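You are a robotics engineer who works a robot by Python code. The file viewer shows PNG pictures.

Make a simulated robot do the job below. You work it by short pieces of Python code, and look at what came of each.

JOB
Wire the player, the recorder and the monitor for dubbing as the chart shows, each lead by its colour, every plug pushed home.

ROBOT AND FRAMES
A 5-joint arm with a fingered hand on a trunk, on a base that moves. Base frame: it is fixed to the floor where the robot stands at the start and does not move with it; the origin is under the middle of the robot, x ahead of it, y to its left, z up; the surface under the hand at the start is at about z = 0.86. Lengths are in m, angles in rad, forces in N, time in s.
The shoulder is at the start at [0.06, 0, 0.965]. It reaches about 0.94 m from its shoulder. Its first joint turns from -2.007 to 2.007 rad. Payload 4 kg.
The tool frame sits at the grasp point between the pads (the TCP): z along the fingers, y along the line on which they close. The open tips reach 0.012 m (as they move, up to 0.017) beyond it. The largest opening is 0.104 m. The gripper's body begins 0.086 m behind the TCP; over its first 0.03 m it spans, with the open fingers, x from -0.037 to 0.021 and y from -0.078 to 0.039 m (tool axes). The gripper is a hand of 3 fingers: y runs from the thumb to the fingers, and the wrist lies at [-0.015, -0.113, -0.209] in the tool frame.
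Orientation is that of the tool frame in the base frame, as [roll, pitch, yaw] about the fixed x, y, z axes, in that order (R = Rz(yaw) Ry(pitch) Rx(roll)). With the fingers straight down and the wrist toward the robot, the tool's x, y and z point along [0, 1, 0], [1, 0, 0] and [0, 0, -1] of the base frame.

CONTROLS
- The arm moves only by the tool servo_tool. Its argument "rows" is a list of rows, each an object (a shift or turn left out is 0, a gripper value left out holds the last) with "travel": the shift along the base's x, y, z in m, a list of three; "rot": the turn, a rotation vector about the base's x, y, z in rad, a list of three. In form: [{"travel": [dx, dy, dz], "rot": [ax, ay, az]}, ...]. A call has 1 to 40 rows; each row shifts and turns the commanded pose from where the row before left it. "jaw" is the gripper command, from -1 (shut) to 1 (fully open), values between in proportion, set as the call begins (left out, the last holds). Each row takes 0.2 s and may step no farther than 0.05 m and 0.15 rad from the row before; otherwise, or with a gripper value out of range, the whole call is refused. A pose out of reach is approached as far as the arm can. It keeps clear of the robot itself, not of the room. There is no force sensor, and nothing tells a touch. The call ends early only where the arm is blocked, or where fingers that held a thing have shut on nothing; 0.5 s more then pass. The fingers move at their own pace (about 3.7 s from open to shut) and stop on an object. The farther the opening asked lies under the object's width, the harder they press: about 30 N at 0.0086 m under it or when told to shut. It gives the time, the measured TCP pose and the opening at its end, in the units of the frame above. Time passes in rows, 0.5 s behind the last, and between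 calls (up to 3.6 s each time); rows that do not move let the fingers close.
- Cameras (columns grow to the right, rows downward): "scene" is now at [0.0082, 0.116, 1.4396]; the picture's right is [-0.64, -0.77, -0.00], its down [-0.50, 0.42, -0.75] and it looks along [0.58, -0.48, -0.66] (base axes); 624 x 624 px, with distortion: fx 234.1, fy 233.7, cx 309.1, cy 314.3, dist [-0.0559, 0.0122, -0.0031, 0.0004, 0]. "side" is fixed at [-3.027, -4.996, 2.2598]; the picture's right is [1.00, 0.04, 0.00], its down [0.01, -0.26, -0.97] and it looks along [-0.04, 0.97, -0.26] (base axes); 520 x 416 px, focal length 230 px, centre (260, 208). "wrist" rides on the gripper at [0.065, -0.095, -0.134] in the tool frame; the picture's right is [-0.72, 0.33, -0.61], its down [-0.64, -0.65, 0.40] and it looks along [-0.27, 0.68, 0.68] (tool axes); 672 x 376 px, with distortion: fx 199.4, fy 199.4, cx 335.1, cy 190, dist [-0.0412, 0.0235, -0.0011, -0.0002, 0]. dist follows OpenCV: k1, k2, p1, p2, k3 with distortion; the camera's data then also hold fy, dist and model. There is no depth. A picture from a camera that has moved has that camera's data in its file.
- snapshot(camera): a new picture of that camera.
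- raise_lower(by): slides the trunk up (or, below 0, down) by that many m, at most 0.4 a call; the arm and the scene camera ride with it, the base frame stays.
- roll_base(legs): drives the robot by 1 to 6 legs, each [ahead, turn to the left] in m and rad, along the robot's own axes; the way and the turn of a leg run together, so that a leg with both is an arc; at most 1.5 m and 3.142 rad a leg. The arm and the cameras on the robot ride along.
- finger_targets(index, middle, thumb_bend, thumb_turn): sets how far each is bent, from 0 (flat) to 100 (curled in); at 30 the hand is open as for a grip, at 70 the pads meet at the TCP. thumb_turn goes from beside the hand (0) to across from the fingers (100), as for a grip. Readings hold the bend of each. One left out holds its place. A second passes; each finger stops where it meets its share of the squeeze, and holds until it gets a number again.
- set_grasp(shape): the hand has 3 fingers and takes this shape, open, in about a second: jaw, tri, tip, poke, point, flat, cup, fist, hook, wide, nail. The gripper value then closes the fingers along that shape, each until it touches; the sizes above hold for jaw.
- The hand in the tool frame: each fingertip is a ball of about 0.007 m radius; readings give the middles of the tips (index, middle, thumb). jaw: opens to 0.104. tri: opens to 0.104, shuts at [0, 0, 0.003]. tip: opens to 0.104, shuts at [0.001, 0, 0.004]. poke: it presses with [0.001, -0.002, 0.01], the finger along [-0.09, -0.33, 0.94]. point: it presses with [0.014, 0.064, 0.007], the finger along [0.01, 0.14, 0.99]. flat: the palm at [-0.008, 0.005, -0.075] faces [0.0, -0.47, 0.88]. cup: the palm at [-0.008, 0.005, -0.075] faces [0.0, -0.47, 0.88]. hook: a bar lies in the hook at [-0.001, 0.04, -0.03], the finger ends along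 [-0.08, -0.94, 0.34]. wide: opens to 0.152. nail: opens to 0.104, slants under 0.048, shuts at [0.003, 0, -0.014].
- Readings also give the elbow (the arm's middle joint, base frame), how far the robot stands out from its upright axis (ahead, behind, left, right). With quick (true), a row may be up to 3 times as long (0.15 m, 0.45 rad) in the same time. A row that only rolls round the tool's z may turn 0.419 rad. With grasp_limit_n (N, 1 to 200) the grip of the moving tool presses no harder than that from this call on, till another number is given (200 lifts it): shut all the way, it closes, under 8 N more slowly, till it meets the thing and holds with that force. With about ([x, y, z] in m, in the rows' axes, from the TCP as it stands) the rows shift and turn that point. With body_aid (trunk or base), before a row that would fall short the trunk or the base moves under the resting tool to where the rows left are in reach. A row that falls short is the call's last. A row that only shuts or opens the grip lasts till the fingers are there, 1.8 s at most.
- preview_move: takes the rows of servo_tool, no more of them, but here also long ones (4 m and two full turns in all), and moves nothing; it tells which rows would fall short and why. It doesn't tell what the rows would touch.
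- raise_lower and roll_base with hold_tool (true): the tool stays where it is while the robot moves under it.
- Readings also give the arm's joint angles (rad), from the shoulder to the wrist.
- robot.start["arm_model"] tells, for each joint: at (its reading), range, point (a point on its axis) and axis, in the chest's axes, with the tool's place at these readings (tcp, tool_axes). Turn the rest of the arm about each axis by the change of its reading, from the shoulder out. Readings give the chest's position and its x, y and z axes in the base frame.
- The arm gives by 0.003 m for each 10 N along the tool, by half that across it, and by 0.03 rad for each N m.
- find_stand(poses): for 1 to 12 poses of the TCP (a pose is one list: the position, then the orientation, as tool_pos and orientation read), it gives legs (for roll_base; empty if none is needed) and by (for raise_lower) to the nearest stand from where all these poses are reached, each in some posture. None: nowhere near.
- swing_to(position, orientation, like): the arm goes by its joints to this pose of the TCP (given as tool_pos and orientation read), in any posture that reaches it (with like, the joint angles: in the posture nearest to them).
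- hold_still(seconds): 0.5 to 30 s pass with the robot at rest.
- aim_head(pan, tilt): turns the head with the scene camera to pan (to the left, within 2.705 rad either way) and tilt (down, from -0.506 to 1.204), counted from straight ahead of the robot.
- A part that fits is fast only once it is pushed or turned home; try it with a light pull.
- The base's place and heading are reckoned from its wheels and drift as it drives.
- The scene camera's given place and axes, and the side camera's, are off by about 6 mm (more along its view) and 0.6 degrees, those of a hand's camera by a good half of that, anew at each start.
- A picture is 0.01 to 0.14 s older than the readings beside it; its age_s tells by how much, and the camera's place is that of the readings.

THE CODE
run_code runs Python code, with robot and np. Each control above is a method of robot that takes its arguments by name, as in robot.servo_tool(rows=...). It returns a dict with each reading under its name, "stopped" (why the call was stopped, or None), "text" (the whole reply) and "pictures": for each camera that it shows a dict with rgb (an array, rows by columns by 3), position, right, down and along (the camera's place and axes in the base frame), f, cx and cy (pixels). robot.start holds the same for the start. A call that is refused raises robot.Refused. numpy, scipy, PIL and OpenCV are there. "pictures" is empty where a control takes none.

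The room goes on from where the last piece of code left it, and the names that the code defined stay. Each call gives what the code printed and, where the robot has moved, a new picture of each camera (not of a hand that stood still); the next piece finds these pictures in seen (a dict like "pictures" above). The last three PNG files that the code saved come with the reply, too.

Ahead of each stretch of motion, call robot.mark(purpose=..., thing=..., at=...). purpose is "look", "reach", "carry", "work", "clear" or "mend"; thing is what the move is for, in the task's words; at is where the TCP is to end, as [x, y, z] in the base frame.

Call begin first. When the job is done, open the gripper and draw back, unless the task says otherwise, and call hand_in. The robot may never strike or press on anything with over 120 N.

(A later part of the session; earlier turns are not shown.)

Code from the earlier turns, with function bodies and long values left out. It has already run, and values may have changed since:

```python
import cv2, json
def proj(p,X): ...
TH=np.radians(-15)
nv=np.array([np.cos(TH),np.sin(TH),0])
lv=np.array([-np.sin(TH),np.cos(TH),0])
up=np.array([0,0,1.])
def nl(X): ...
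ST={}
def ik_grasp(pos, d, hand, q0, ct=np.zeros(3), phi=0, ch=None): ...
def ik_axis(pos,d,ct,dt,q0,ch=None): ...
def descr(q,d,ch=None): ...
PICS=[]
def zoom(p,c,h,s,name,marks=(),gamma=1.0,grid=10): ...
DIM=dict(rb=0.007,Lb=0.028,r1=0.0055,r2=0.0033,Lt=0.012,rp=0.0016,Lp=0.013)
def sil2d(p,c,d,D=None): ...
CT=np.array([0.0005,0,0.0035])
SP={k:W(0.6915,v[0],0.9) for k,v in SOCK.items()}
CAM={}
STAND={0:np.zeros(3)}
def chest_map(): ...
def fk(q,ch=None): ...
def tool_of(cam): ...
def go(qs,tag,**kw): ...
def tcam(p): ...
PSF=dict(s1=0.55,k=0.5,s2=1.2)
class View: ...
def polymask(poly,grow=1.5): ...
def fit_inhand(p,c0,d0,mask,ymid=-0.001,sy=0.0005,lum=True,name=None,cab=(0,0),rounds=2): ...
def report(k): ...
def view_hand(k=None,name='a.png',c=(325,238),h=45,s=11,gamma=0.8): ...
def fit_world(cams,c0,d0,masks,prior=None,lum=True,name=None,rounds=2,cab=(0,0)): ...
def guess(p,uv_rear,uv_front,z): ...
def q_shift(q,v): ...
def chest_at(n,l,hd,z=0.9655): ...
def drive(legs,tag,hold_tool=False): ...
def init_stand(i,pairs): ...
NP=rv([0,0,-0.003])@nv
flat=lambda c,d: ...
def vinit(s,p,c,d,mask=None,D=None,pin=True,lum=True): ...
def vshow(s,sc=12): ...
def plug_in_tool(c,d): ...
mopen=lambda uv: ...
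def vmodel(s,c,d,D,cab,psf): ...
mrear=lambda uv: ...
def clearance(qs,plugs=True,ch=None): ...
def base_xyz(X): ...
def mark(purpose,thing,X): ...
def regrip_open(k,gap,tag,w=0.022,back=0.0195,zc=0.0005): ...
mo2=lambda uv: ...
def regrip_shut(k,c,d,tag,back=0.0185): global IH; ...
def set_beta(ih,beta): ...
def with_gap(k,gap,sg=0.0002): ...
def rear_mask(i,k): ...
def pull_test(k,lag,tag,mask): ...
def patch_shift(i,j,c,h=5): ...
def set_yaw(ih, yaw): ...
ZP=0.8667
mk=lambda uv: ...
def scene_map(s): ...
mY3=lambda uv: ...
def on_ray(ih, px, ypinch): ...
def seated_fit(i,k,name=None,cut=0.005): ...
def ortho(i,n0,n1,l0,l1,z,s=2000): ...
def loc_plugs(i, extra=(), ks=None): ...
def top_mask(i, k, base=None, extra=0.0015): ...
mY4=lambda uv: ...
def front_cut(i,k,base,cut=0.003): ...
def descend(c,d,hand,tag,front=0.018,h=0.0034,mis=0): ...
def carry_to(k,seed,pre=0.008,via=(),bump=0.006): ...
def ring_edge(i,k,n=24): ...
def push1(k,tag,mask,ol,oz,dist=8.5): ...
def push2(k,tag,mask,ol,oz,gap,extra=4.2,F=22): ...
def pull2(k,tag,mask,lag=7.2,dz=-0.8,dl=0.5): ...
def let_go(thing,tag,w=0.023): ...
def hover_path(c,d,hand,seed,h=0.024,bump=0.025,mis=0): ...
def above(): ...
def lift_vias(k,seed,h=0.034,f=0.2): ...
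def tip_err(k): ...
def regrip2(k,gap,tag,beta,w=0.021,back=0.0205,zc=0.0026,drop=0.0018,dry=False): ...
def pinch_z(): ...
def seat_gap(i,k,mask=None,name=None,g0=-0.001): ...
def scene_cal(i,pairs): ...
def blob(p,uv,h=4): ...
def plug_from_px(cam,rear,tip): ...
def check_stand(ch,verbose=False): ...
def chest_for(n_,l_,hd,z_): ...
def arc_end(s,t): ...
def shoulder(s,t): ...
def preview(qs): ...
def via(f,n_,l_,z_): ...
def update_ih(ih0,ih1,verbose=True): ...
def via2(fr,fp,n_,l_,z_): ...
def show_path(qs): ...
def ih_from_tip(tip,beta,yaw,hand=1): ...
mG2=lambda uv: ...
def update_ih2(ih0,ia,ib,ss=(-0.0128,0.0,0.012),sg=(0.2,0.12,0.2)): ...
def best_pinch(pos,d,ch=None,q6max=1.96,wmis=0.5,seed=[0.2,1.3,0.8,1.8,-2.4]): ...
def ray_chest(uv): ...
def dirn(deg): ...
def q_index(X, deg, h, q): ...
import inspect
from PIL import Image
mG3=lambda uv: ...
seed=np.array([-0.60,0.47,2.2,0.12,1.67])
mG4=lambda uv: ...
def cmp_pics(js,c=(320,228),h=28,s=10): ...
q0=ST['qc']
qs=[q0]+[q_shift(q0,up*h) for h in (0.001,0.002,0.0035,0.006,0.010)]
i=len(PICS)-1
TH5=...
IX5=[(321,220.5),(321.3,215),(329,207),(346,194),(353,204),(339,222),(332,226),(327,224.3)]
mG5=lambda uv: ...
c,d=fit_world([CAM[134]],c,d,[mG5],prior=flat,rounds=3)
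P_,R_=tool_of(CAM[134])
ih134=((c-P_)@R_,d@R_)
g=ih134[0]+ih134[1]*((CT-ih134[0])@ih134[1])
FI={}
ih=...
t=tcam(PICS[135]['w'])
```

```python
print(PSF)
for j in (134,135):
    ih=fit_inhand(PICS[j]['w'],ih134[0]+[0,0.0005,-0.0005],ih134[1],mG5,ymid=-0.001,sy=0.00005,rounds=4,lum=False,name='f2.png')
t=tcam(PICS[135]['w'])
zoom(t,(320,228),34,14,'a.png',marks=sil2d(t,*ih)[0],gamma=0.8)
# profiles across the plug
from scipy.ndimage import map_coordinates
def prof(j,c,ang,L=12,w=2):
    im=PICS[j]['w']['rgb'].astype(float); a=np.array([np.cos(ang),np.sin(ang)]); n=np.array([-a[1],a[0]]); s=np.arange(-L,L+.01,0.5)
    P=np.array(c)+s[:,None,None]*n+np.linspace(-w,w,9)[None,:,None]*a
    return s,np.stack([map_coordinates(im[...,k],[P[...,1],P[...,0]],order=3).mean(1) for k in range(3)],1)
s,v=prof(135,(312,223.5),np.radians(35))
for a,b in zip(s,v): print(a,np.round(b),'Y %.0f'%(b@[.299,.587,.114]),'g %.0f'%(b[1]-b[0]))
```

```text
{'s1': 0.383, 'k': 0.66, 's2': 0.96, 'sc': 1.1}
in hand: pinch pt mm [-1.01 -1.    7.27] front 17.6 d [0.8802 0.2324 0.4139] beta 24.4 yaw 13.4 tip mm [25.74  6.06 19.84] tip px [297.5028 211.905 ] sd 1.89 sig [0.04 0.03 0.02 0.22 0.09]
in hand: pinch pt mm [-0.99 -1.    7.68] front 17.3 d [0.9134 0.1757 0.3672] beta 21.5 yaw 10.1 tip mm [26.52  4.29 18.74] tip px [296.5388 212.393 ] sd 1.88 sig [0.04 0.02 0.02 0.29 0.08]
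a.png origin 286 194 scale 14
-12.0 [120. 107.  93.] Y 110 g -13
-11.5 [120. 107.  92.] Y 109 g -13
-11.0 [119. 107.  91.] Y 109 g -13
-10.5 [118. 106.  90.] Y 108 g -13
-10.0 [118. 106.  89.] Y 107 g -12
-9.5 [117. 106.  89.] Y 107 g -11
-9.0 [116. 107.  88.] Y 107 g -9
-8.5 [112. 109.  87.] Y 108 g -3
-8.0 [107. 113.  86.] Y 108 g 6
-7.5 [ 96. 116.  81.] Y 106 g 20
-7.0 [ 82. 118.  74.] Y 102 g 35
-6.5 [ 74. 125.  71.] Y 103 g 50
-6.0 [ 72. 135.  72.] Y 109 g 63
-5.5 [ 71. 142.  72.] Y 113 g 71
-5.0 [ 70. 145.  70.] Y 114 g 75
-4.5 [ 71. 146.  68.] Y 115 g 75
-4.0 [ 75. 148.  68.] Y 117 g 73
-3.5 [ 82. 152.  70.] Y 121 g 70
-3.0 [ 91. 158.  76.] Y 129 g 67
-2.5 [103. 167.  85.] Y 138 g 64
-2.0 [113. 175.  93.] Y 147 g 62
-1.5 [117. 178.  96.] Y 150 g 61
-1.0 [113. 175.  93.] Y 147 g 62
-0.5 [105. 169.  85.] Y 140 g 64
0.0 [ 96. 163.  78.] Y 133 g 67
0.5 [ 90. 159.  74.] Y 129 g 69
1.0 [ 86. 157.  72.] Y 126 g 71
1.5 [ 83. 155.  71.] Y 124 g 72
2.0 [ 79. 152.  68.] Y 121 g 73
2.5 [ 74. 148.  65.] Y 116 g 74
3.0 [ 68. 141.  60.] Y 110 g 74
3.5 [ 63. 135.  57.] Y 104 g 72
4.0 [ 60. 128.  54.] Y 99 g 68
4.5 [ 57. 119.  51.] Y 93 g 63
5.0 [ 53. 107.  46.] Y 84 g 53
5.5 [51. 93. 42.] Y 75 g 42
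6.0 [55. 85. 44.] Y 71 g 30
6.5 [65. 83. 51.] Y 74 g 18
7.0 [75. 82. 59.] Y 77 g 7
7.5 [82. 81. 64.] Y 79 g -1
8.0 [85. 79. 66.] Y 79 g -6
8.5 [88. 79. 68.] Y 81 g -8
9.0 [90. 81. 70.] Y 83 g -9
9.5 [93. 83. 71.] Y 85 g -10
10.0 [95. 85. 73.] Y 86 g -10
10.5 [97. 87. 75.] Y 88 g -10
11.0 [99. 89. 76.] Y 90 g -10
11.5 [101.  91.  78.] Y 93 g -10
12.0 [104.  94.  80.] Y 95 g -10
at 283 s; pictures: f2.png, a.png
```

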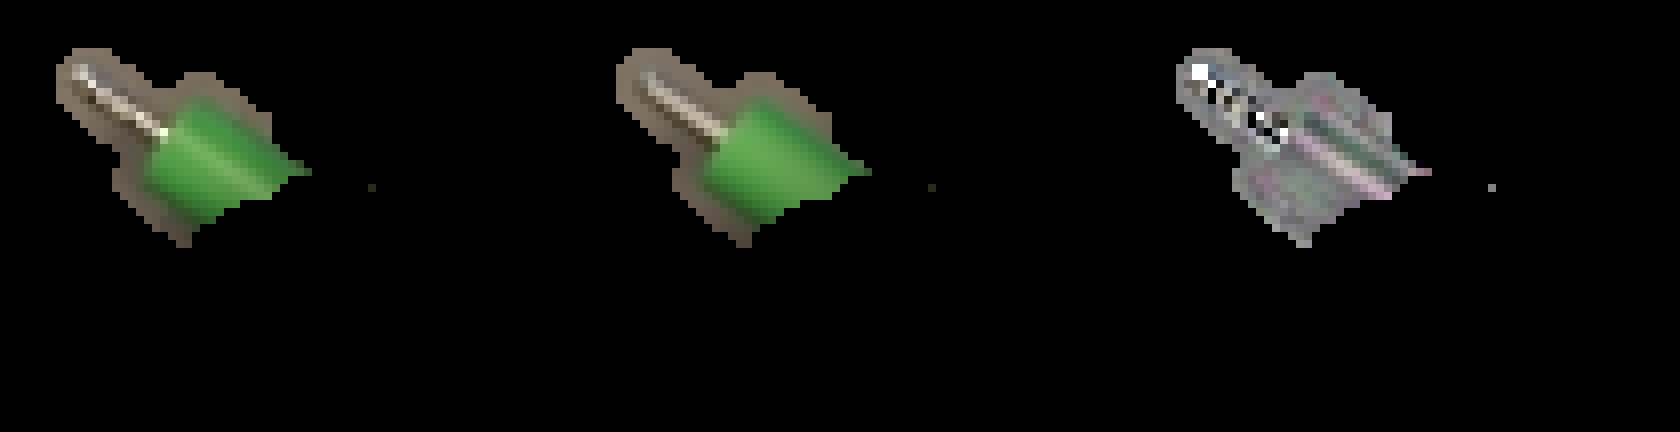

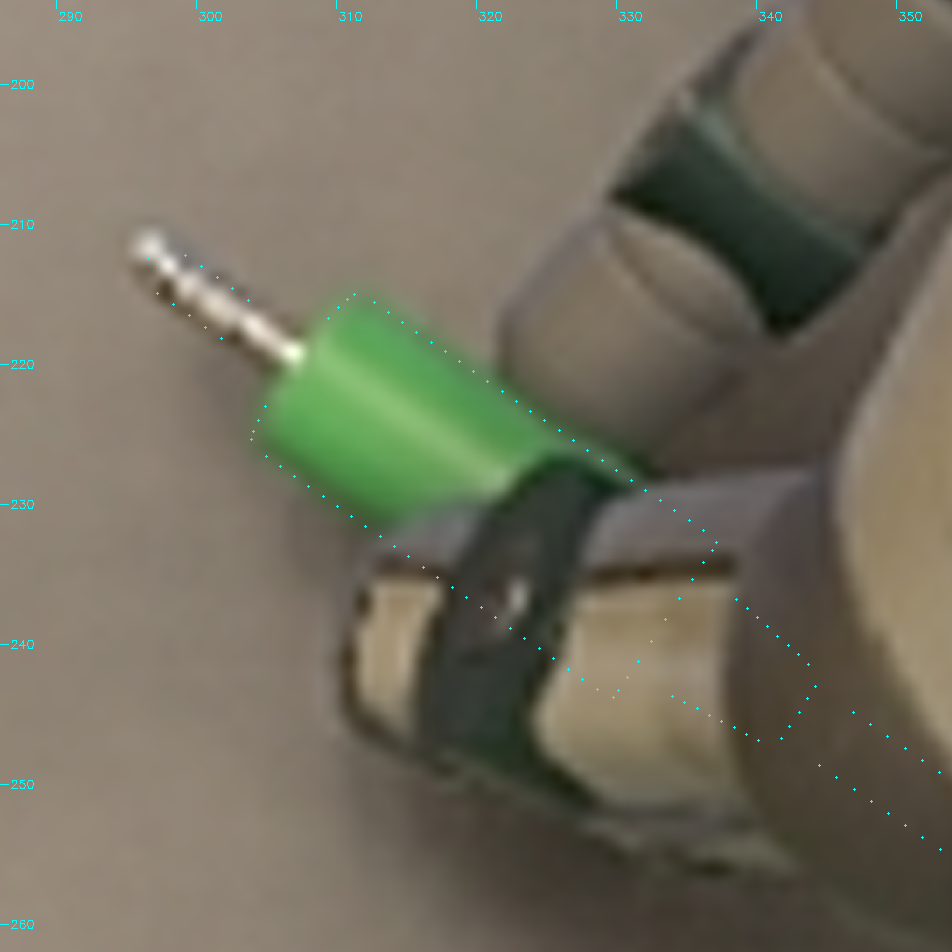

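```python
def chroma_edges(j,ih,ss=(0.003,0.005,0.007,0.009)):
    t=tcam(PICS[j]['w']); out=[]
    for s_ in ss:
        a,b=proj(t,[ih[0]-ih[1]*s_,ih[0]-ih[1]*(s_+0.001)]); s,v=prof(j,a,np.arctan2(*(b-a)[::-1]),w=1); g=v[:,1]-v[:,0]
        e=[]
        for sg in (-1,1):
            x=s*sg; o=np.argsort(x); x=x[o]; y=g[o]; hi=np.interp(4.2,x,y); lo=np.interp(10,x,y); m=(x>=4.2)&(x<=10); e.append(sg*np.interp(-(hi+lo)/2,-y[m],x[m]))
        out.append(np.round([e[0],e[1],(e[0]+e[1])/2],2).tolist())
    print('chroma edges',j,out)
f134=fit_inhand(PICS[134]['w'],ih134[0]+[0,0.0005,-0.0005],ih134[1],mG5,ymid=-0.0016,sy=0.00005,rounds=4)
c,d=fit_world([CAM[134]],P_+R_@f134[0],R_@f134[1],[mG5],prior=flat,rounds=3)
ih134=((c-P_)@R_,d@R_); g=ih134[0]+ih134[1]*((CT-ih134[0])@ih134[1]); print(g*1e3,np.degrees(np.arcsin(ih134[1])),(ih134[0]+ih134[1]*DIM['Lp'])*1e3)
chroma_edges(134,f134); chroma_edges(134,ih134)
f135=fit_inhand(PICS[135]['w'],f134[0],f134[1],mG5,ymid=-0.0016,sy=0.00005,rounds=4); chroma_edges(135,f135)
IH0=ih134; IH=update_ih2(IH0,f134,f135); chroma_edges(135,IH)
tip_t=IH[0]+IH[1]*DIM['Lp']
q0=ST['qc']; qa,e=ik_axis(SP['oV']-NP*0.021,NP,tip_t,IH[1],seed); print(e,descr(qa,NP))
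V=[via2(0.09,0.11,0.465,-0.728,0.893),via2(0.32,0.36,0.495,-0.625,0.902),via2(0.56,0.62,0.535,-0.515,0.908),via2(0.80,0.86,0.585,-0.41,0.908)]
qs=carry_to('oV',seed,via=V,pre=0.009)
show_path(qs[::3]); r=preview(qs)
```

```text
in hand: pinch pt mm [ 0.22 -1.59  4.99] front 17.2 d [0.9198 0.1679 0.3547] beta 20.8 yaw 9.7 tip mm [27.83  3.45 15.64] tip px [296.635  211.0378] sd 1.85 sig [0.04 0.02 0.02 0.19 0.06]
plug front nl [ 0.4347 -0.7657  0.8667] tip [ 0.4221 -0.7637  0.8667] yaw 171.4 pitch 0.0 sd 1.89
[-0.5958 -0.3945  5.9131] [61.7503 11.185  25.578 ] [26.1611  5.4975 19.0271]
chroma edges 134 [[-6.32, 6.71, 0.19], [-6.29, 6.82, 0.27], [-6.22, 6.86, 0.32], [-6.19, 6.79, 0.3]]
chroma edges 134 [[-6.18, 6.86, 0.34], [-6.1, 7.02, 0.46], [-5.99, 7.09, 0.55], [-5.93, 7.02, 0.54]]
in hand: pinch pt mm [ 0.25 -1.6   5.15] front 17.2 d [0.9504 0.1367 0.2793] beta 16.2 yaw 7.9 tip mm [28.73  2.5  13.52] tip px [296.4935 210.4   ] sd 1.97 sig [0.04 0.02 0.02 0.19 0.06]
chroma edges 135 [[-5.71, 7.43, 0.86], [-5.76, 7.38, 0.81], [-5.78, 7.32, 0.77], [-5.85, 7.19, 0.67]]
px shift [[-0.14, -0.64], [-0.03, -0.27], [-0.04, -0.01]]
shift [ 0.1  -0.08  0.  ] beta 24.0 yaw 11.2 tip [26.62  5.41 18.26]
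chroma edges 135 [[-5.6, 7.59, 0.99], [-5.59, 7.58, 1.0], [-5.58, 7.56, 0.99], [-5.6, 7.47, 0.94]]
3.1300248393151264e-08 q=[-0.591  0.433  2.369 -0.122  1.497] beta=24.0 phi=30.9 cam=[ 0.6228 -0.3337  1.0811]
q=[-0.595  0.451  2.33  -0.101  1.502] beta=24.0 phi=31.0 cam=[ 0.6348 -0.3341  1.0811]
clear mm: {'rec': (29, 'i0', 34), 'card': (39, 'wrist', 2), 'table': (24, 'i1', 0)} rows 34
[ 0.454 -0.766  0.881] hd  171 pitch   2 phi   0 tipz 0.877 [ 0.25  1.4   0.56  1.95 -2.45]
[ 0.463 -0.736  0.892] hd  161 pitch   4 phi  11 tipz 0.889 [ 0.19  1.17  0.95  1.68 -2.17]
[ 0.473 -0.699  0.897] hd  148 pitch   3 phi  24 tipz 0.894 [ 0.13  1.02  1.21  1.45 -1.84]
[ 0.485 -0.657  0.9  ] hd  133 pitch  -2 phi  36 tipz 0.895 [ 0.06  0.89  1.43  1.24 -1.47]
[ 0.499 -0.614  0.903] hd  118 pitch -10 phi  43 tipz 0.893 [-0.01  0.78  1.61  1.04 -1.09]
[ 0.513 -0.571  0.906] hd  101 pitch -19 phi  44 tipz 0.892 [-0.08  0.67  1.78  0.85 -0.72]
[ 0.53  -0.527  0.908] hd   83 pitch -25 phi  39 tipz 0.891 [-0.16  0.57  1.94  0.67 -0.35]
[ 0.549 -0.483  0.908] hd   62 pitch -26 phi  32 tipz 0.890 [-0.24  0.48  2.09  0.49  0.04]
[ 0.569 -0.439  0.908] hd   42 pitch -22 phi  26 tipz 0.892 [-0.33  0.42  2.22  0.3   0.43]
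[ 0.593 -0.396  0.908] hd   24 pitch -13 phi  24 tipz 0.896 [-0.43  0.39  2.32  0.12  0.85]
[ 0.622 -0.351  0.906] hd    5 pitch  -2 phi  28 tipz 0.900 [-0.55  0.41  2.38 -0.08  1.35]
[ 0.644 -0.334  0.905] hd   -0 pitch   0 phi  31 tipz 0.901 [-0.6   0.44  2.35 -0.11  1.5 ]
every row is in reach
fingertips at the last pose, as now bent (base frame): [[0.535, -0.515, 0.897], [0.496, -0.525, 0.943], [0.536, -0.496, 0.909]]
at 283 s; pictures: scene, wrist, side
```

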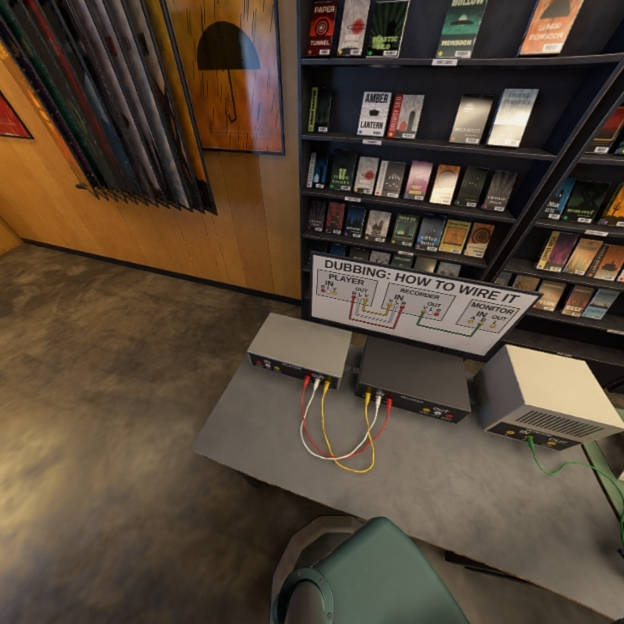

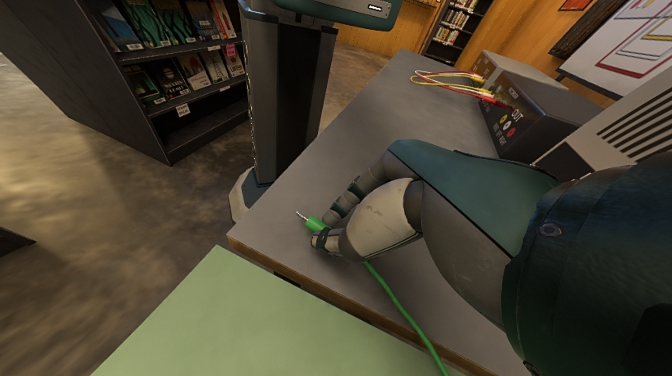

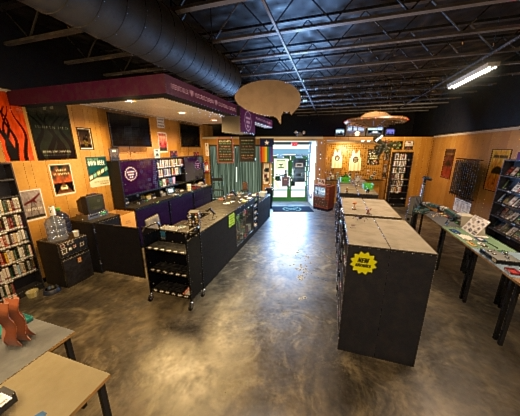

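```python
mark('carry','green lead',fk(qs[-1])[0])
r=go(qs,'G2 pre')
i=len(PICS)-1
ym=float(ST['tips'][0,1]+ST['tips'][2,1])/2; print(ym)
report('oV')
view_hand('oV','a.png',c=(310,225),h=45,s=11)
cmp_pics((134,135,i))
```

```text
[136 G2 pre] t=287.6 stopped=stopped in row 22: the held thing left the tool; the commanded pose is now the measured one p=[ 0.3938 -0.6223  0.9084] q=[-0.23   0.483  2.082  0.489  0.037] w=0.0001 bend=[70.0, 93.0, 70.0, 100.0] tips=[[0.0014, 0.0038, 0.0043], [-0.0097, -0.0037, -0.0471], [-0.0001, -0.0065, 0.0028]] cp=[ 0.07   -0.2957  1.1399]
time: 287.6
tool_pos: [0.3938, -0.6223, 0.9084]
orientation: [-2.581, -0.002, 0.737]
gripper_width: 0.0001
shape: tip
bend: [70.0, 93.0, 70.0, 100.0]
fingertips: [[0.0014, 0.0038, 0.0043], [-0.0097, -0.0037, -0.0471], [-0.0001, -0.0065, 0.0028]]
joint angles: [-0.23, 0.483, 0.0, 2.082, 0.0, 0.489, 0.037]
elbow: [0.234, -0.4836, 1.4238]
joints allow a turn about the tool's z of: [0.0, 0.0]
trunk travel left (down, up): [-0.653, 0.337]
robot x, y, heading: [0.0691, -0.2962, -1.024]
stands out: [0.531, 0.286, 0.326, 0.326]
chest position: [0.07, -0.2957, 1.1399]
chest axes: [[0.5173, -0.8558, 0.0003], [0.8558, 0.5173, -0.0003], [0.0001, 0.0004, 1.0]]
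head pan, tilt: [1.049, 0.798]
stopped in row 22: the held thing left the tool; the commanded pose is now the measured one
   located 136 36 lms ['oL', 'oR', 'mA', 'mO'] med err 0.19 dev [-0.41 -0.   -0.72  0.96 -3.13  0.18]
   pose err mm (n,l,z) [-101.22 -148.13    3.72] mrad [-149.6  457.9 1062.6]
-0.0013499999999999999
tip rel oV: n -132.41 l -126.64 z -10.17 mm; yaw 52.2 pitch -26.3 deg
a.png origin 265 180 scale 11
/tmp/t_.bmp origin 292 200 scale 10
/tmp/t_.bmp origin 292 200 scale 10
/tmp/t_.bmp origin 292 200 scale 10
at 288 s; pictures: scene, wrist, side, a.png, cmp.png
```

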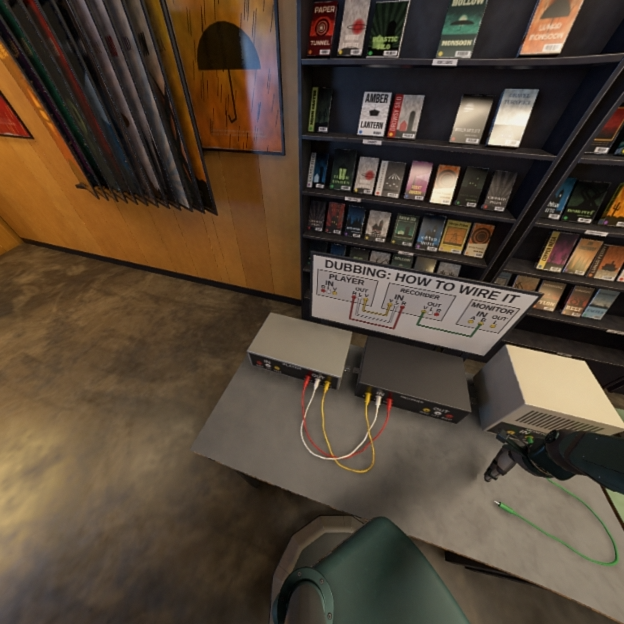

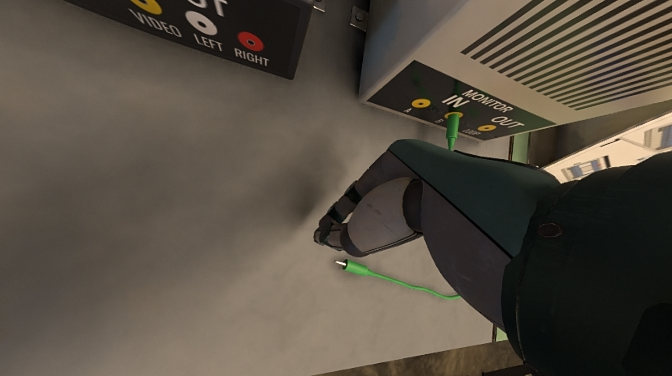

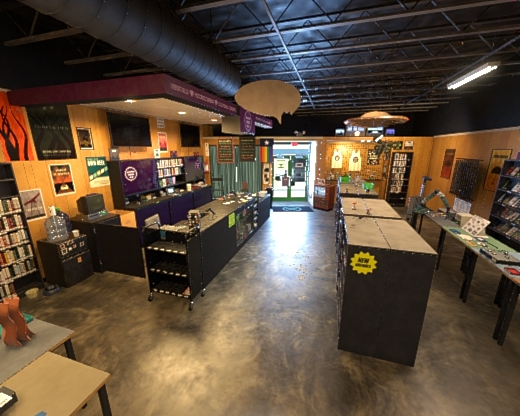

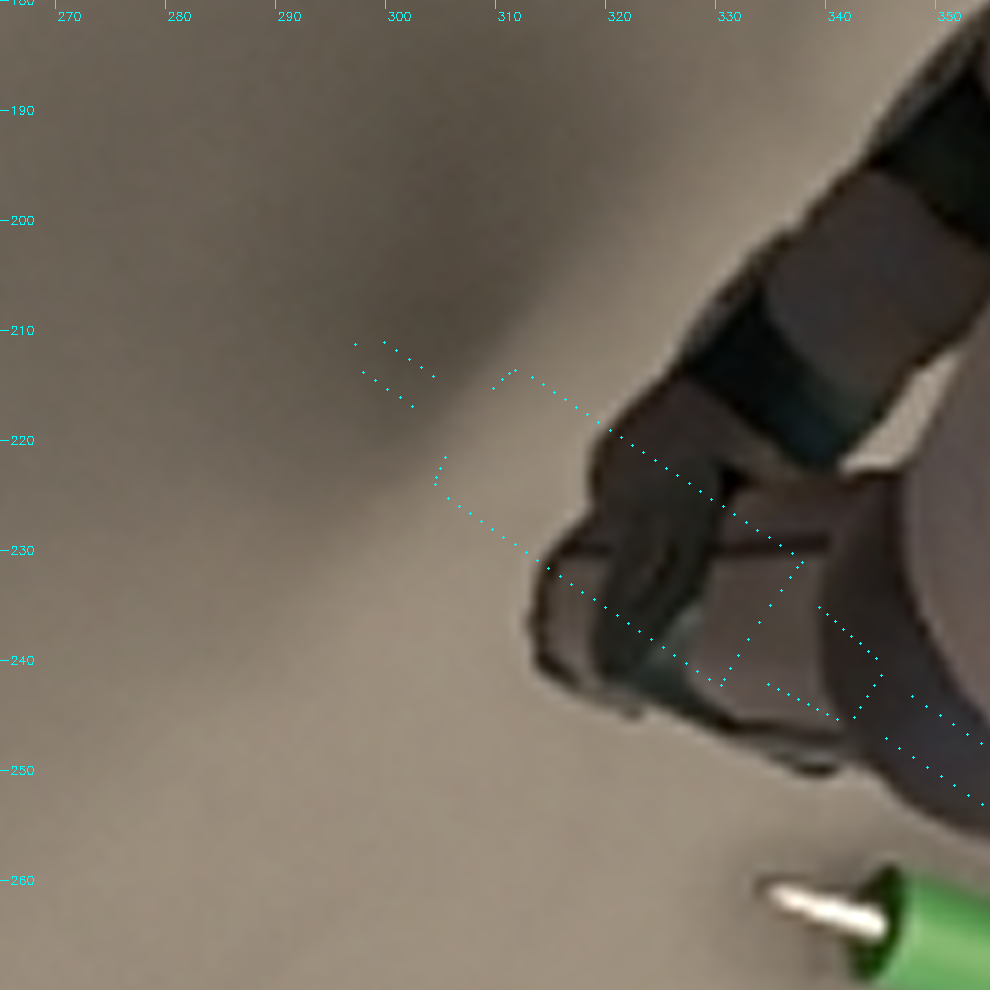

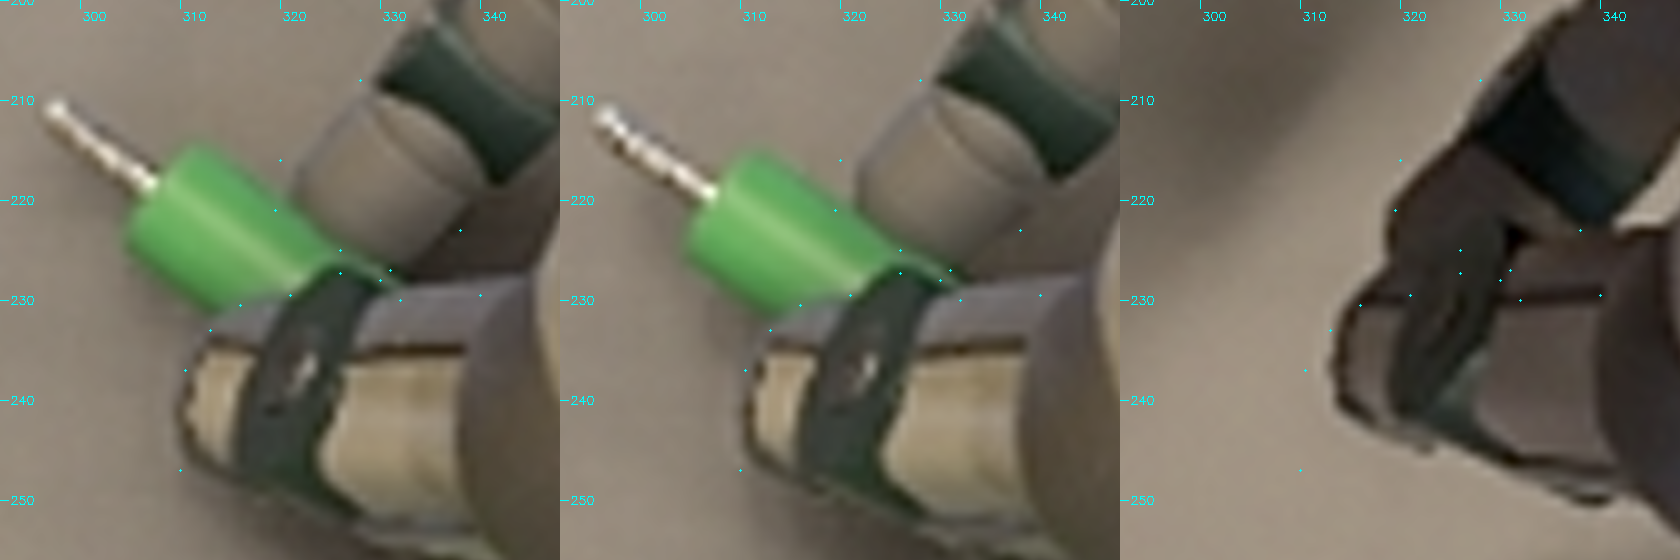

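```python
i=136
c0,d0=guess(CAM[i],(366,271.5),(346,264.5),ZP)
cG2,dG2=fit_world([CAM[i]],c0,d0,[None],prior=flat,rounds=3)
zoom(CAM[i],(420,270),100,6,'a.png',marks=sil2d(CAM[i],cG2,dG2)[0],gamma=0.8,grid=20)
zoom(PICS[i]['s'],(545,510),78,8,'b.png',gamma=0.8,grid=20)
```

```text
plug front nl [ 0.5025 -0.5233  0.8667] tip [ 0.5061 -0.511   0.8667] yaw 74.0 pitch 0.0 sd 1.58
a.png origin 320 170 scale 6
b.png origin 467 432 scale 8
at 288 s; pictures: a.png, b.png
```

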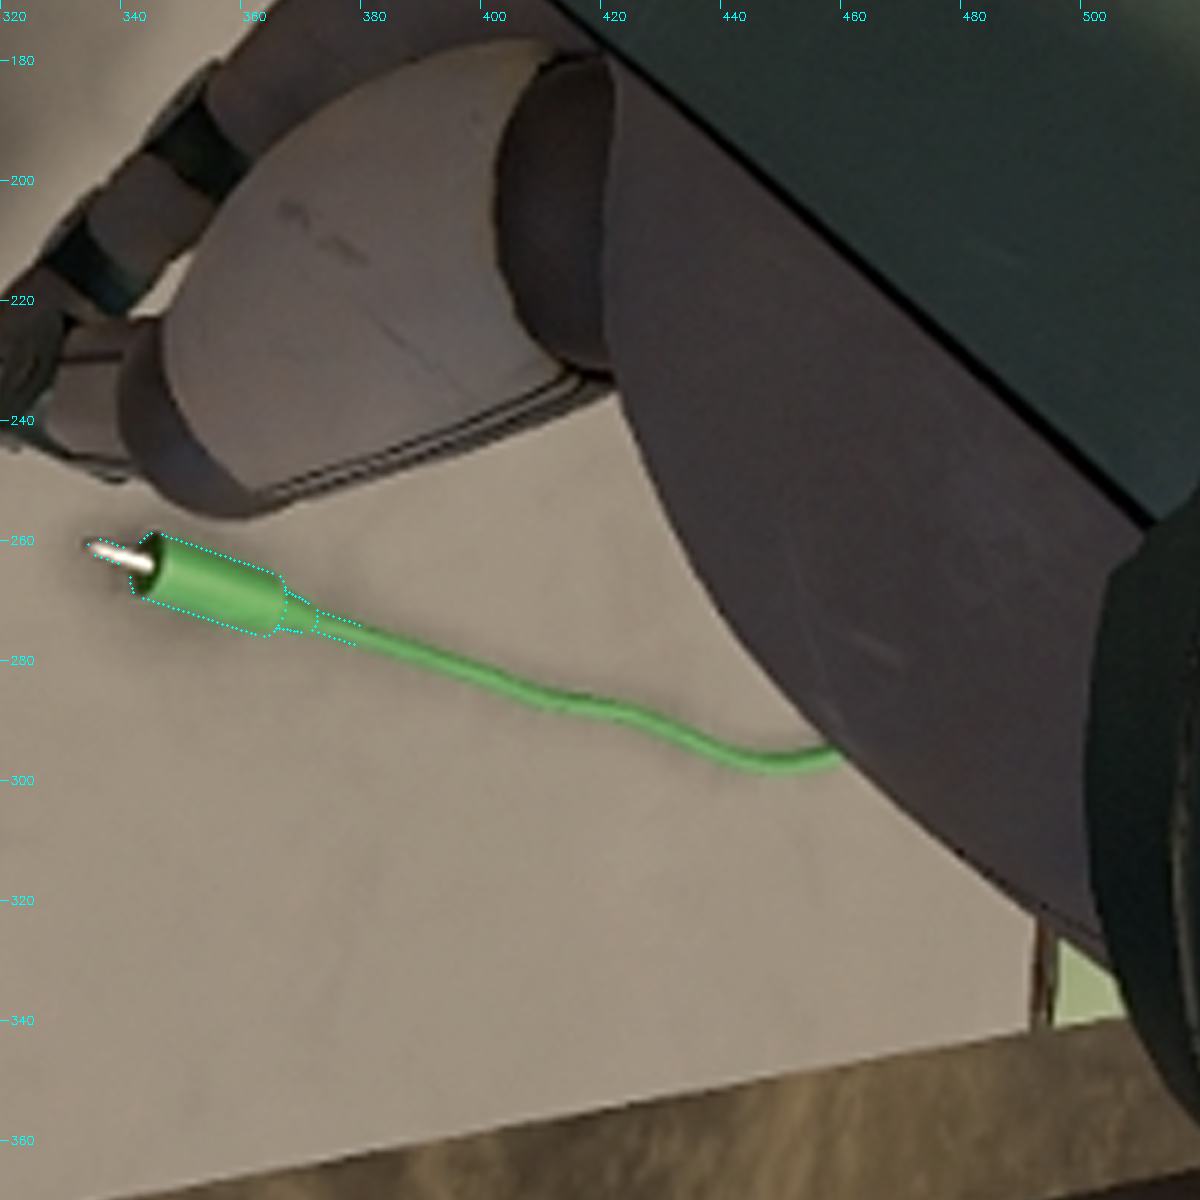

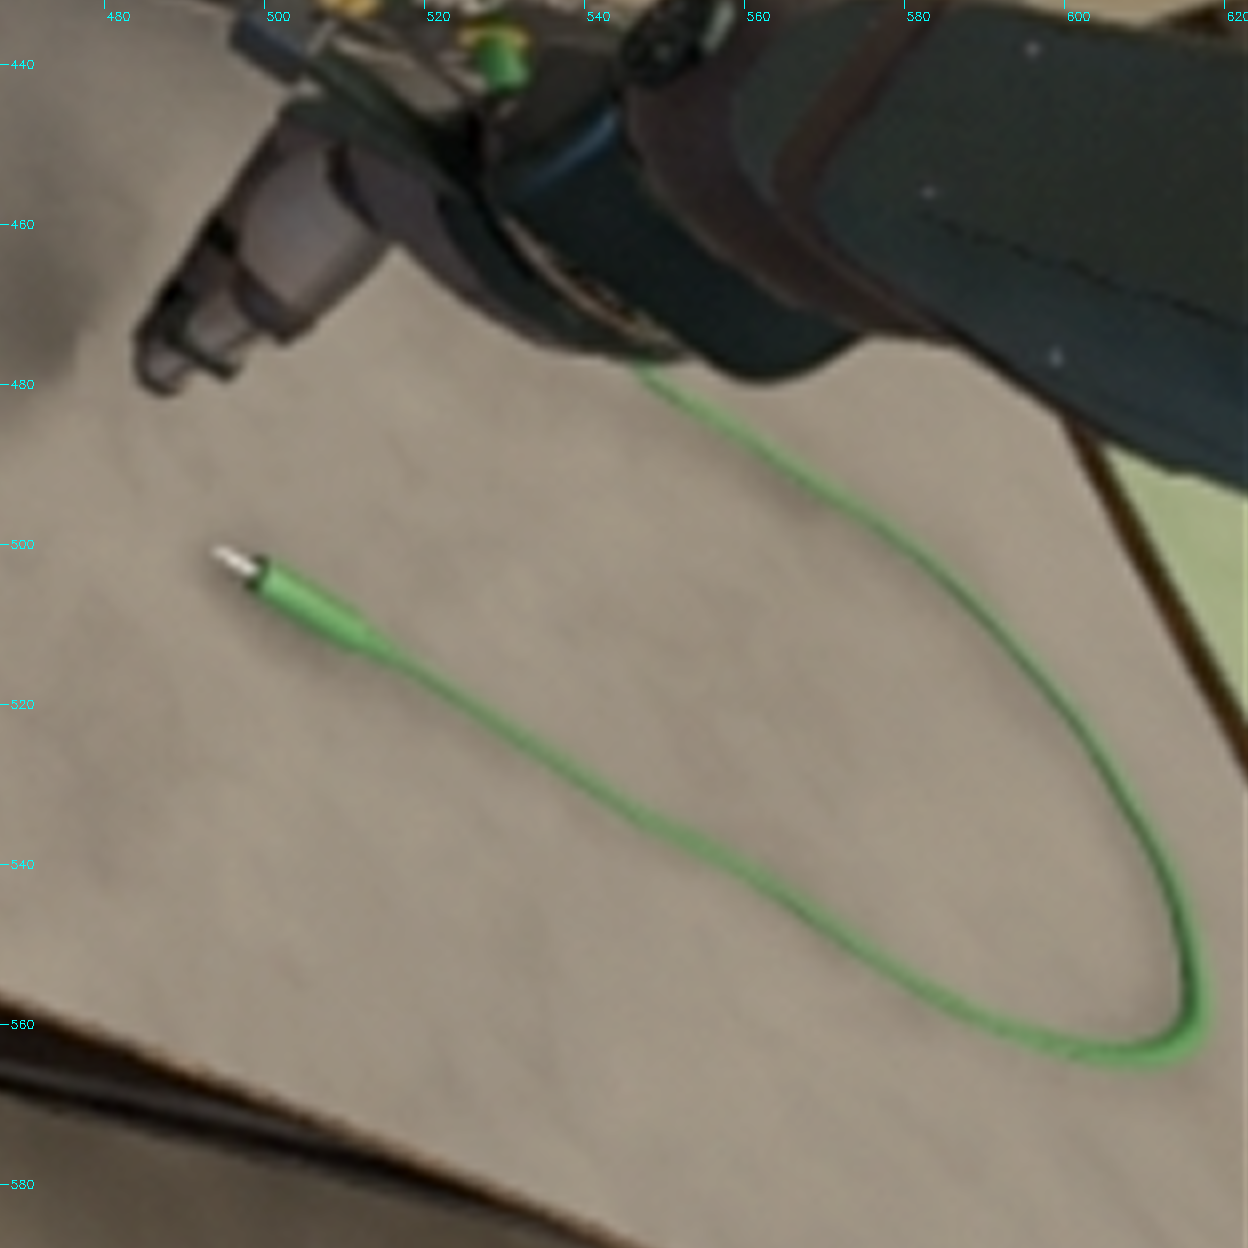

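```python
s=scene_map(PICS[136]['s'])
zoom(PICS[136]['s'],(400,510),112,5,'b.png',gamma=0.55,grid=20)
def ortho_c(cam,n0,n1,l0,l1,z,s):
    N,L=np.meshgrid(np.arange(n1,n0,-1/s),np.arange(l1,l0,-1/s),indexing='ij'); X=np.outer(N.ravel(),nv)+np.outer(L.ravel(),lv); X[:,2]=z
    U=proj(cam,X); dd=X-cam['position']; U[(dd@cam['along'])/np.linalg.norm(dd,axis=1)<0.42]=-10; U=U.reshape(N.shape+(2,)).astype(np.float32)
    im=cv2.remap(cam['rgb'],U[...,0],U[...,1],cv2.INTER_CUBIC); im=(255*(im/255.)**0.6).astype(np.uint8)
    for n_ in np.arange(np.ceil(n0*5)/5,n1,0.2):
        y=int((n1-n_)*s); cv2.line(im,(0,y),(im.shape[1],y),(0,160,160),1); cv2.putText(im,'%.1f'%n_,(2,y-2),0,0.4,(0,255,255))
    for l_ in np.arange(np.ceil(l0*5)/5,l1,0.2):
        x=int((l1-l_)*s); cv2.line(im,(x,0),(x,im.shape[0]),(0,160,160),1); cv2.putText(im,'%.1f'%l_,(x+2,12),0,0.4,(0,255,255))
    return im
a=ortho_c(s,-0.9,0.9,-1.4,0.5,0,400); b=ortho_c(CAM[135],-0.9,0.9,-1.4,0.5,0,400); c_=ortho_c(CAM[131],-0.9,0.9,-1.4,0.5,0,400); d_=ortho_c(CAM[114],-0.9,0.9,-1.4,0.5,0,400)
Image.fromarray(np.vstack([np.hstack([a,b]),np.hstack([c_,d_])])).save('o.png')
```

```text
b.png origin 288 398 scale 5
at 288 s; pictures: b.png, o.png
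```

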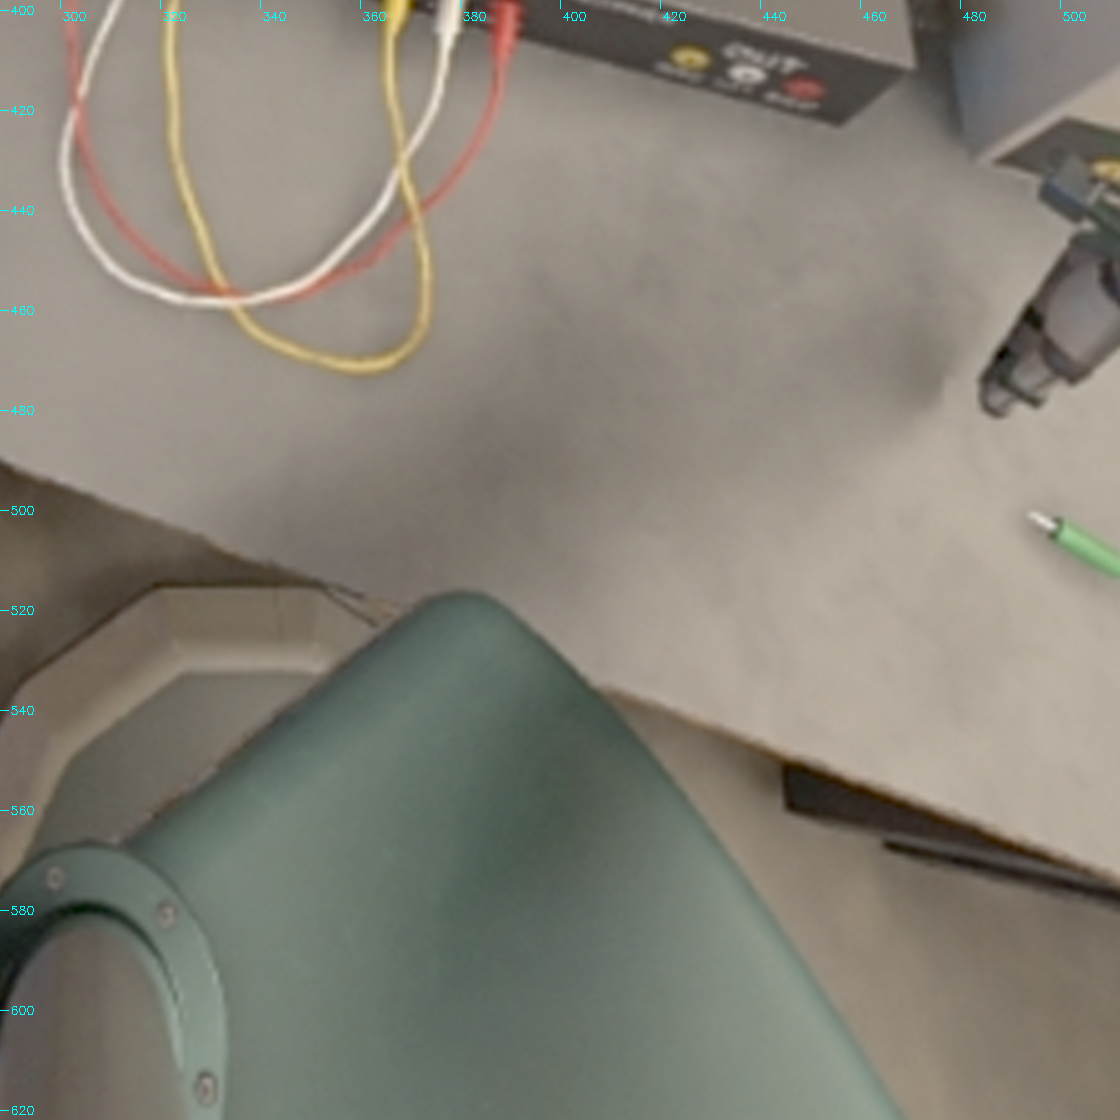

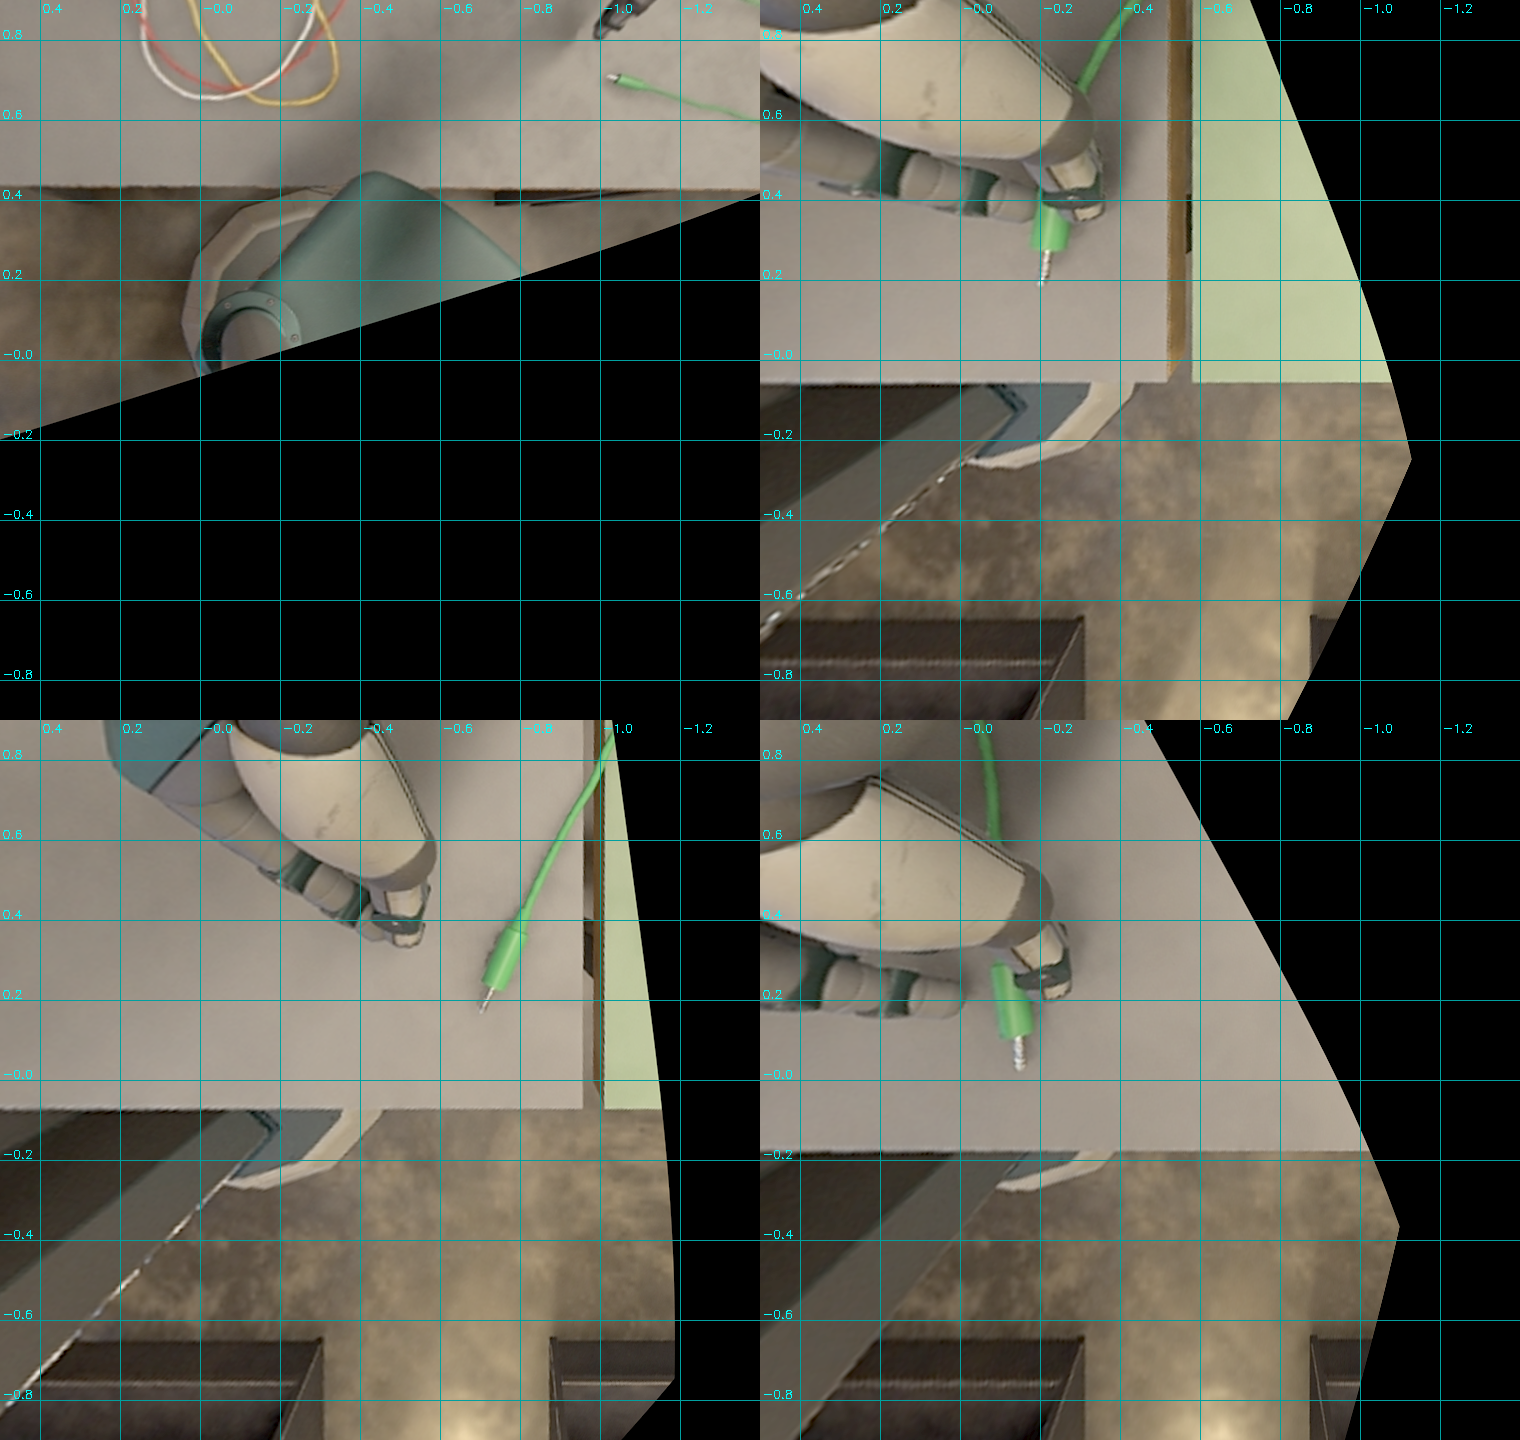

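```python
cm,Rm=chest_map(); cn,cl=nl(cm)[0][:2]; h0=np.arctan2(Rm[1,0],Rm[0,0])-TH; print(cn,cl,np.degrees(h0))
def legs_path(legs):
    n_,l_,h=cn,cl,h0; P=[]
    for s_,t_ in legs:
        for k_ in range(10):
            n_+=s_/10*np.cos(h+t_/20); l_+=s_/10*np.sin(h+t_/20); h+=t_/10; P.append((n_,l_,h))
    return np.array(P)
pos=cG2-dG2*0.018; pos[2]=ZP+0.003
res_=[]
for t1 in (-70,-80,-90,-100):
    for s_ in (0.28,0.32,0.36,0.40):
        for t2 in (40,55,70,85):
            P=legs_path([(0,np.radians(t1)),(s_,np.radians(t2))]); dleg=np.hypot(P[:,0]-0.385,P[:,1]+0.735).min()
            if dleg<0.36: continue
            ch=chest_at(P[-1,0],P[-1,1],np.degrees(P[-1,2]),cm[2])
            qg,e=ik_grasp(pos,dG2,1,np.array([-1.3,0.4,2.3,-0.3,0.6]),ct=CT,ch=ch)
            if e>1e-4: continue
            p,R=fk(qg,ch); ih=((cG2-p)@R,dG2@R)
            qi,e2=ik_axis(SP['oV']-NP*0.02,NP,ih[0]+ih[1]*DIM['Lp'],ih[1],np.array([-1.6,0.7,1.7,0.5,2.1]),ch)
            if e2>1e-4: continue
            print(t1,s_,t2,'end',np.round(P[-1,:2],3),round(np.degrees(P[-1,2])),'leg %.2f'%dleg,'|',descr(qg,dG2,ch)[:58],'|',descr(qi,NP,ch))
```

```text
0.1474526798758543 -0.2612756826994452 -42.802939602998705
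-80 0.28 40 end [ 0.087 -0.529] -83 leg 0.36 | q=[-1.491  0.503  2.52  -0.57   0.415] beta=14.9 phi=0.0 c | q=[-1.842  0.727  1.692  0.499  2.14 ] beta=14.9 phi=43.1 cam=[ 0.6668 -0.3672  1.077 ]
-90 0.28 55 end [ 0.076 -0.521] -78 leg 0.38 | q=[-1.384  0.504  2.503 -0.549  0.389] beta=14.0 phi=0.0 c | q=[-1.737  0.735  1.668  0.53   2.11 ] beta=14.0 phi=42.4 cam=[ 0.6694 -0.3648  1.077 ]
-90 0.32 55 end [ 0.066 -0.558] -78 leg 0.36 | q=[-1.464  0.531  2.475 -0.572  0.494] beta=18.1 phi=0.0 c | q=[-1.792  0.766  1.633  0.467  2.217] beta=18.1 phi=45.3 cam=[ 0.6586 -0.3748  1.0764]
-100 0.28 55 end [ 0.032 -0.505] -88 leg 0.42 | q=[-1.526  0.558  2.328 -0.42   0.347] beta=12.4 phi=0.0 c | q=[-1.855  0.856  1.424  0.681  2.034] beta=12.4 phi=41.1 cam=[ 0.6735 -0.3601  1.0771]
-100 0.28 70 end [ 0.067 -0.512] -73 leg 0.39 | q=[-1.272  0.504  2.488 -0.528  0.358] beta=12.8 phi=0.0 c | q=[-1.629  0.743  1.648  0.562  2.074] beta=12.8 phi=41.7 cam=[ 0.6724 -0.362   1.077 ]
-100 0.32 55 end [ 0.016 -0.54 ] -88 leg 0.42 | q=[-1.593  0.587  2.281 -0.419  0.434] beta=15.7 phi=0.0 c | q=[-1.901  0.902  1.348  0.658  2.119] beta=15.7 phi=43.1 cam=[ 0.6649 -0.3672  1.0773]
-100 0.32 70 end [ 0.056 -0.548] -73 leg 0.38 | q=[-1.35   0.53   2.458 -0.544  0.458] beta=16.6 phi=0.0 c | q=[-1.681  0.774  1.607  0.509  2.174] beta=16.6 phi=44.2 cam=[ 0.6624 -0.3709  1.0768]
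-100 0.36 55 end [-0.001 -0.575] -88 leg 0.42 | q=[-1.656  0.62   2.227 -0.419  0.517] beta=19.0 phi=0.0 c | q=[-1.942  0.956  1.261  0.638  2.203] beta=19.0 phi=45.4 cam=[ 0.6562 -0.3752  1.0765]
-100 0.36 70 end [ 0.044 -0.583] -73 leg 0.37 | q=[-1.422  0.559  2.421 -0.564  0.554] beta=20.5 phi=0.0 c | q=[-1.729  0.811  1.561  0.452  2.275] beta=20.5 phi=47.3 cam=[ 0.6521 -0.3811  1.0753]
-100 0.4 70 end [ 0.033 -0.619] -73 leg 0.37 | q=[-1.491  0.594  2.379 -0.587  0.646] beta=24.5 phi=0.0 c | q=[-1.775  0.854  1.508  0.392  2.38 ] beta=24.5 phi=51.0 cam=[ 0.6415 -0.3926  1.0721]
at 288 s; pictures: none, as the robot has not moved
```

```python
for j,P in enumerate(PICS):
    if 'home' in P['tag'] or 'half' in P['tag']: print(P['tag'],'phi %.0f'%np.degrees(np.arcsin(-P['R'][2,1])),np.round(P['q'],2))
legs=[(0,np.radians(-102)),(0.355,np.radians(74))]
P=legs_path(legs); print(P[-1],np.hypot(P[:,0]-0.385,P[:,1]+0.735).min())
mark('mend','green lead',pos)
r=drive(legs,'stand 4')
print(STAND)
```

```text
W1 half phi 39 [ 0.19  0.56  1.38  0.95 -1.78]
W1 home phi 39 [ 0.19  0.6   1.33  0.97 -1.78]
W1 home2 phi 39 [ 0.19  0.56  1.42  0.86 -1.77]
W1 home3 phi 38 [ 0.19  0.56  1.41  0.87 -1.77]
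R1 half phi 44 [-1.3   0.67  1.23  0.97 -2.12]
R1 half3 phi 44 [-1.3   0.65  1.26  0.92 -2.13]
R1 home phi 44 [-1.3   0.69  1.21  0.94 -2.13]
R1 home2 phi 44 [-1.3   0.7   1.19  0.95 -2.12]
Y1 half2 phi 34 [-1.08  0.88  0.84  1.26  1.34]
Y1 home phi 31 [-1.09  0.77  1.07  0.98  1.35]
R2 half phi 43 [-1.41  0.58  1.38  0.88 -2.04]
R2 home phi 43 [-1.41  0.62  1.32  0.88 -2.01]
W2 half phi 42 [-1.46  0.53  1.47  0.76 -1.98]
W2 home phi 42 [-1.46  0.58  1.4   0.81 -1.97]
Y2 half phi 31 [-1.13  0.53  2.05  0.17 -1.44]
Y2 home phi 32 [-1.12  0.56  2.02  0.19 -1.45]
G1 half phi 20 [-0.07  0.64  1.98 -0.06  1.21]
G1 home phi 21 [-0.09  0.67  1.94 -0.03  1.21]
[ 0.0462 -0.5765 -1.2357] 0.3740191736627597
[137 stand 4] t=295.5 stopped=None p=[ 0.0093 -1.0044  0.9089] q=[-0.23   0.483  2.082  0.492  0.037] w=0.0001 bend=[70.0, 97.0, 69.0, 100.0] tips=[[0.0022, 0.0053, 0.0038], [-0.0085, -0.0045, -0.0527], [0.0002, -0.0068, 0.0017]] cp=[-0.1223 -0.5643  1.1404]
[-0.121, -0.5642, -1.517] None
   located 137 0 lms [] med err -1.00 dev [0. 0. 0. 0. 0. 0. 0. 0. 0.]
chest nl [ 0.0369 -0.5726  1.1404] heading rel -70.85
{0: array([-0.,  0.,  0.]), 1: array([-0.0028, -0.0021,  0.0295]), 2: array([-0.003 ,  0.0005,  0.0314]), 3: array([-0.0006,  0.0038,  0.0182]), 4: array([-0.0006,  0.0038,  0.0182])}
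at 295 s; pictures: scene, wrist, side
```

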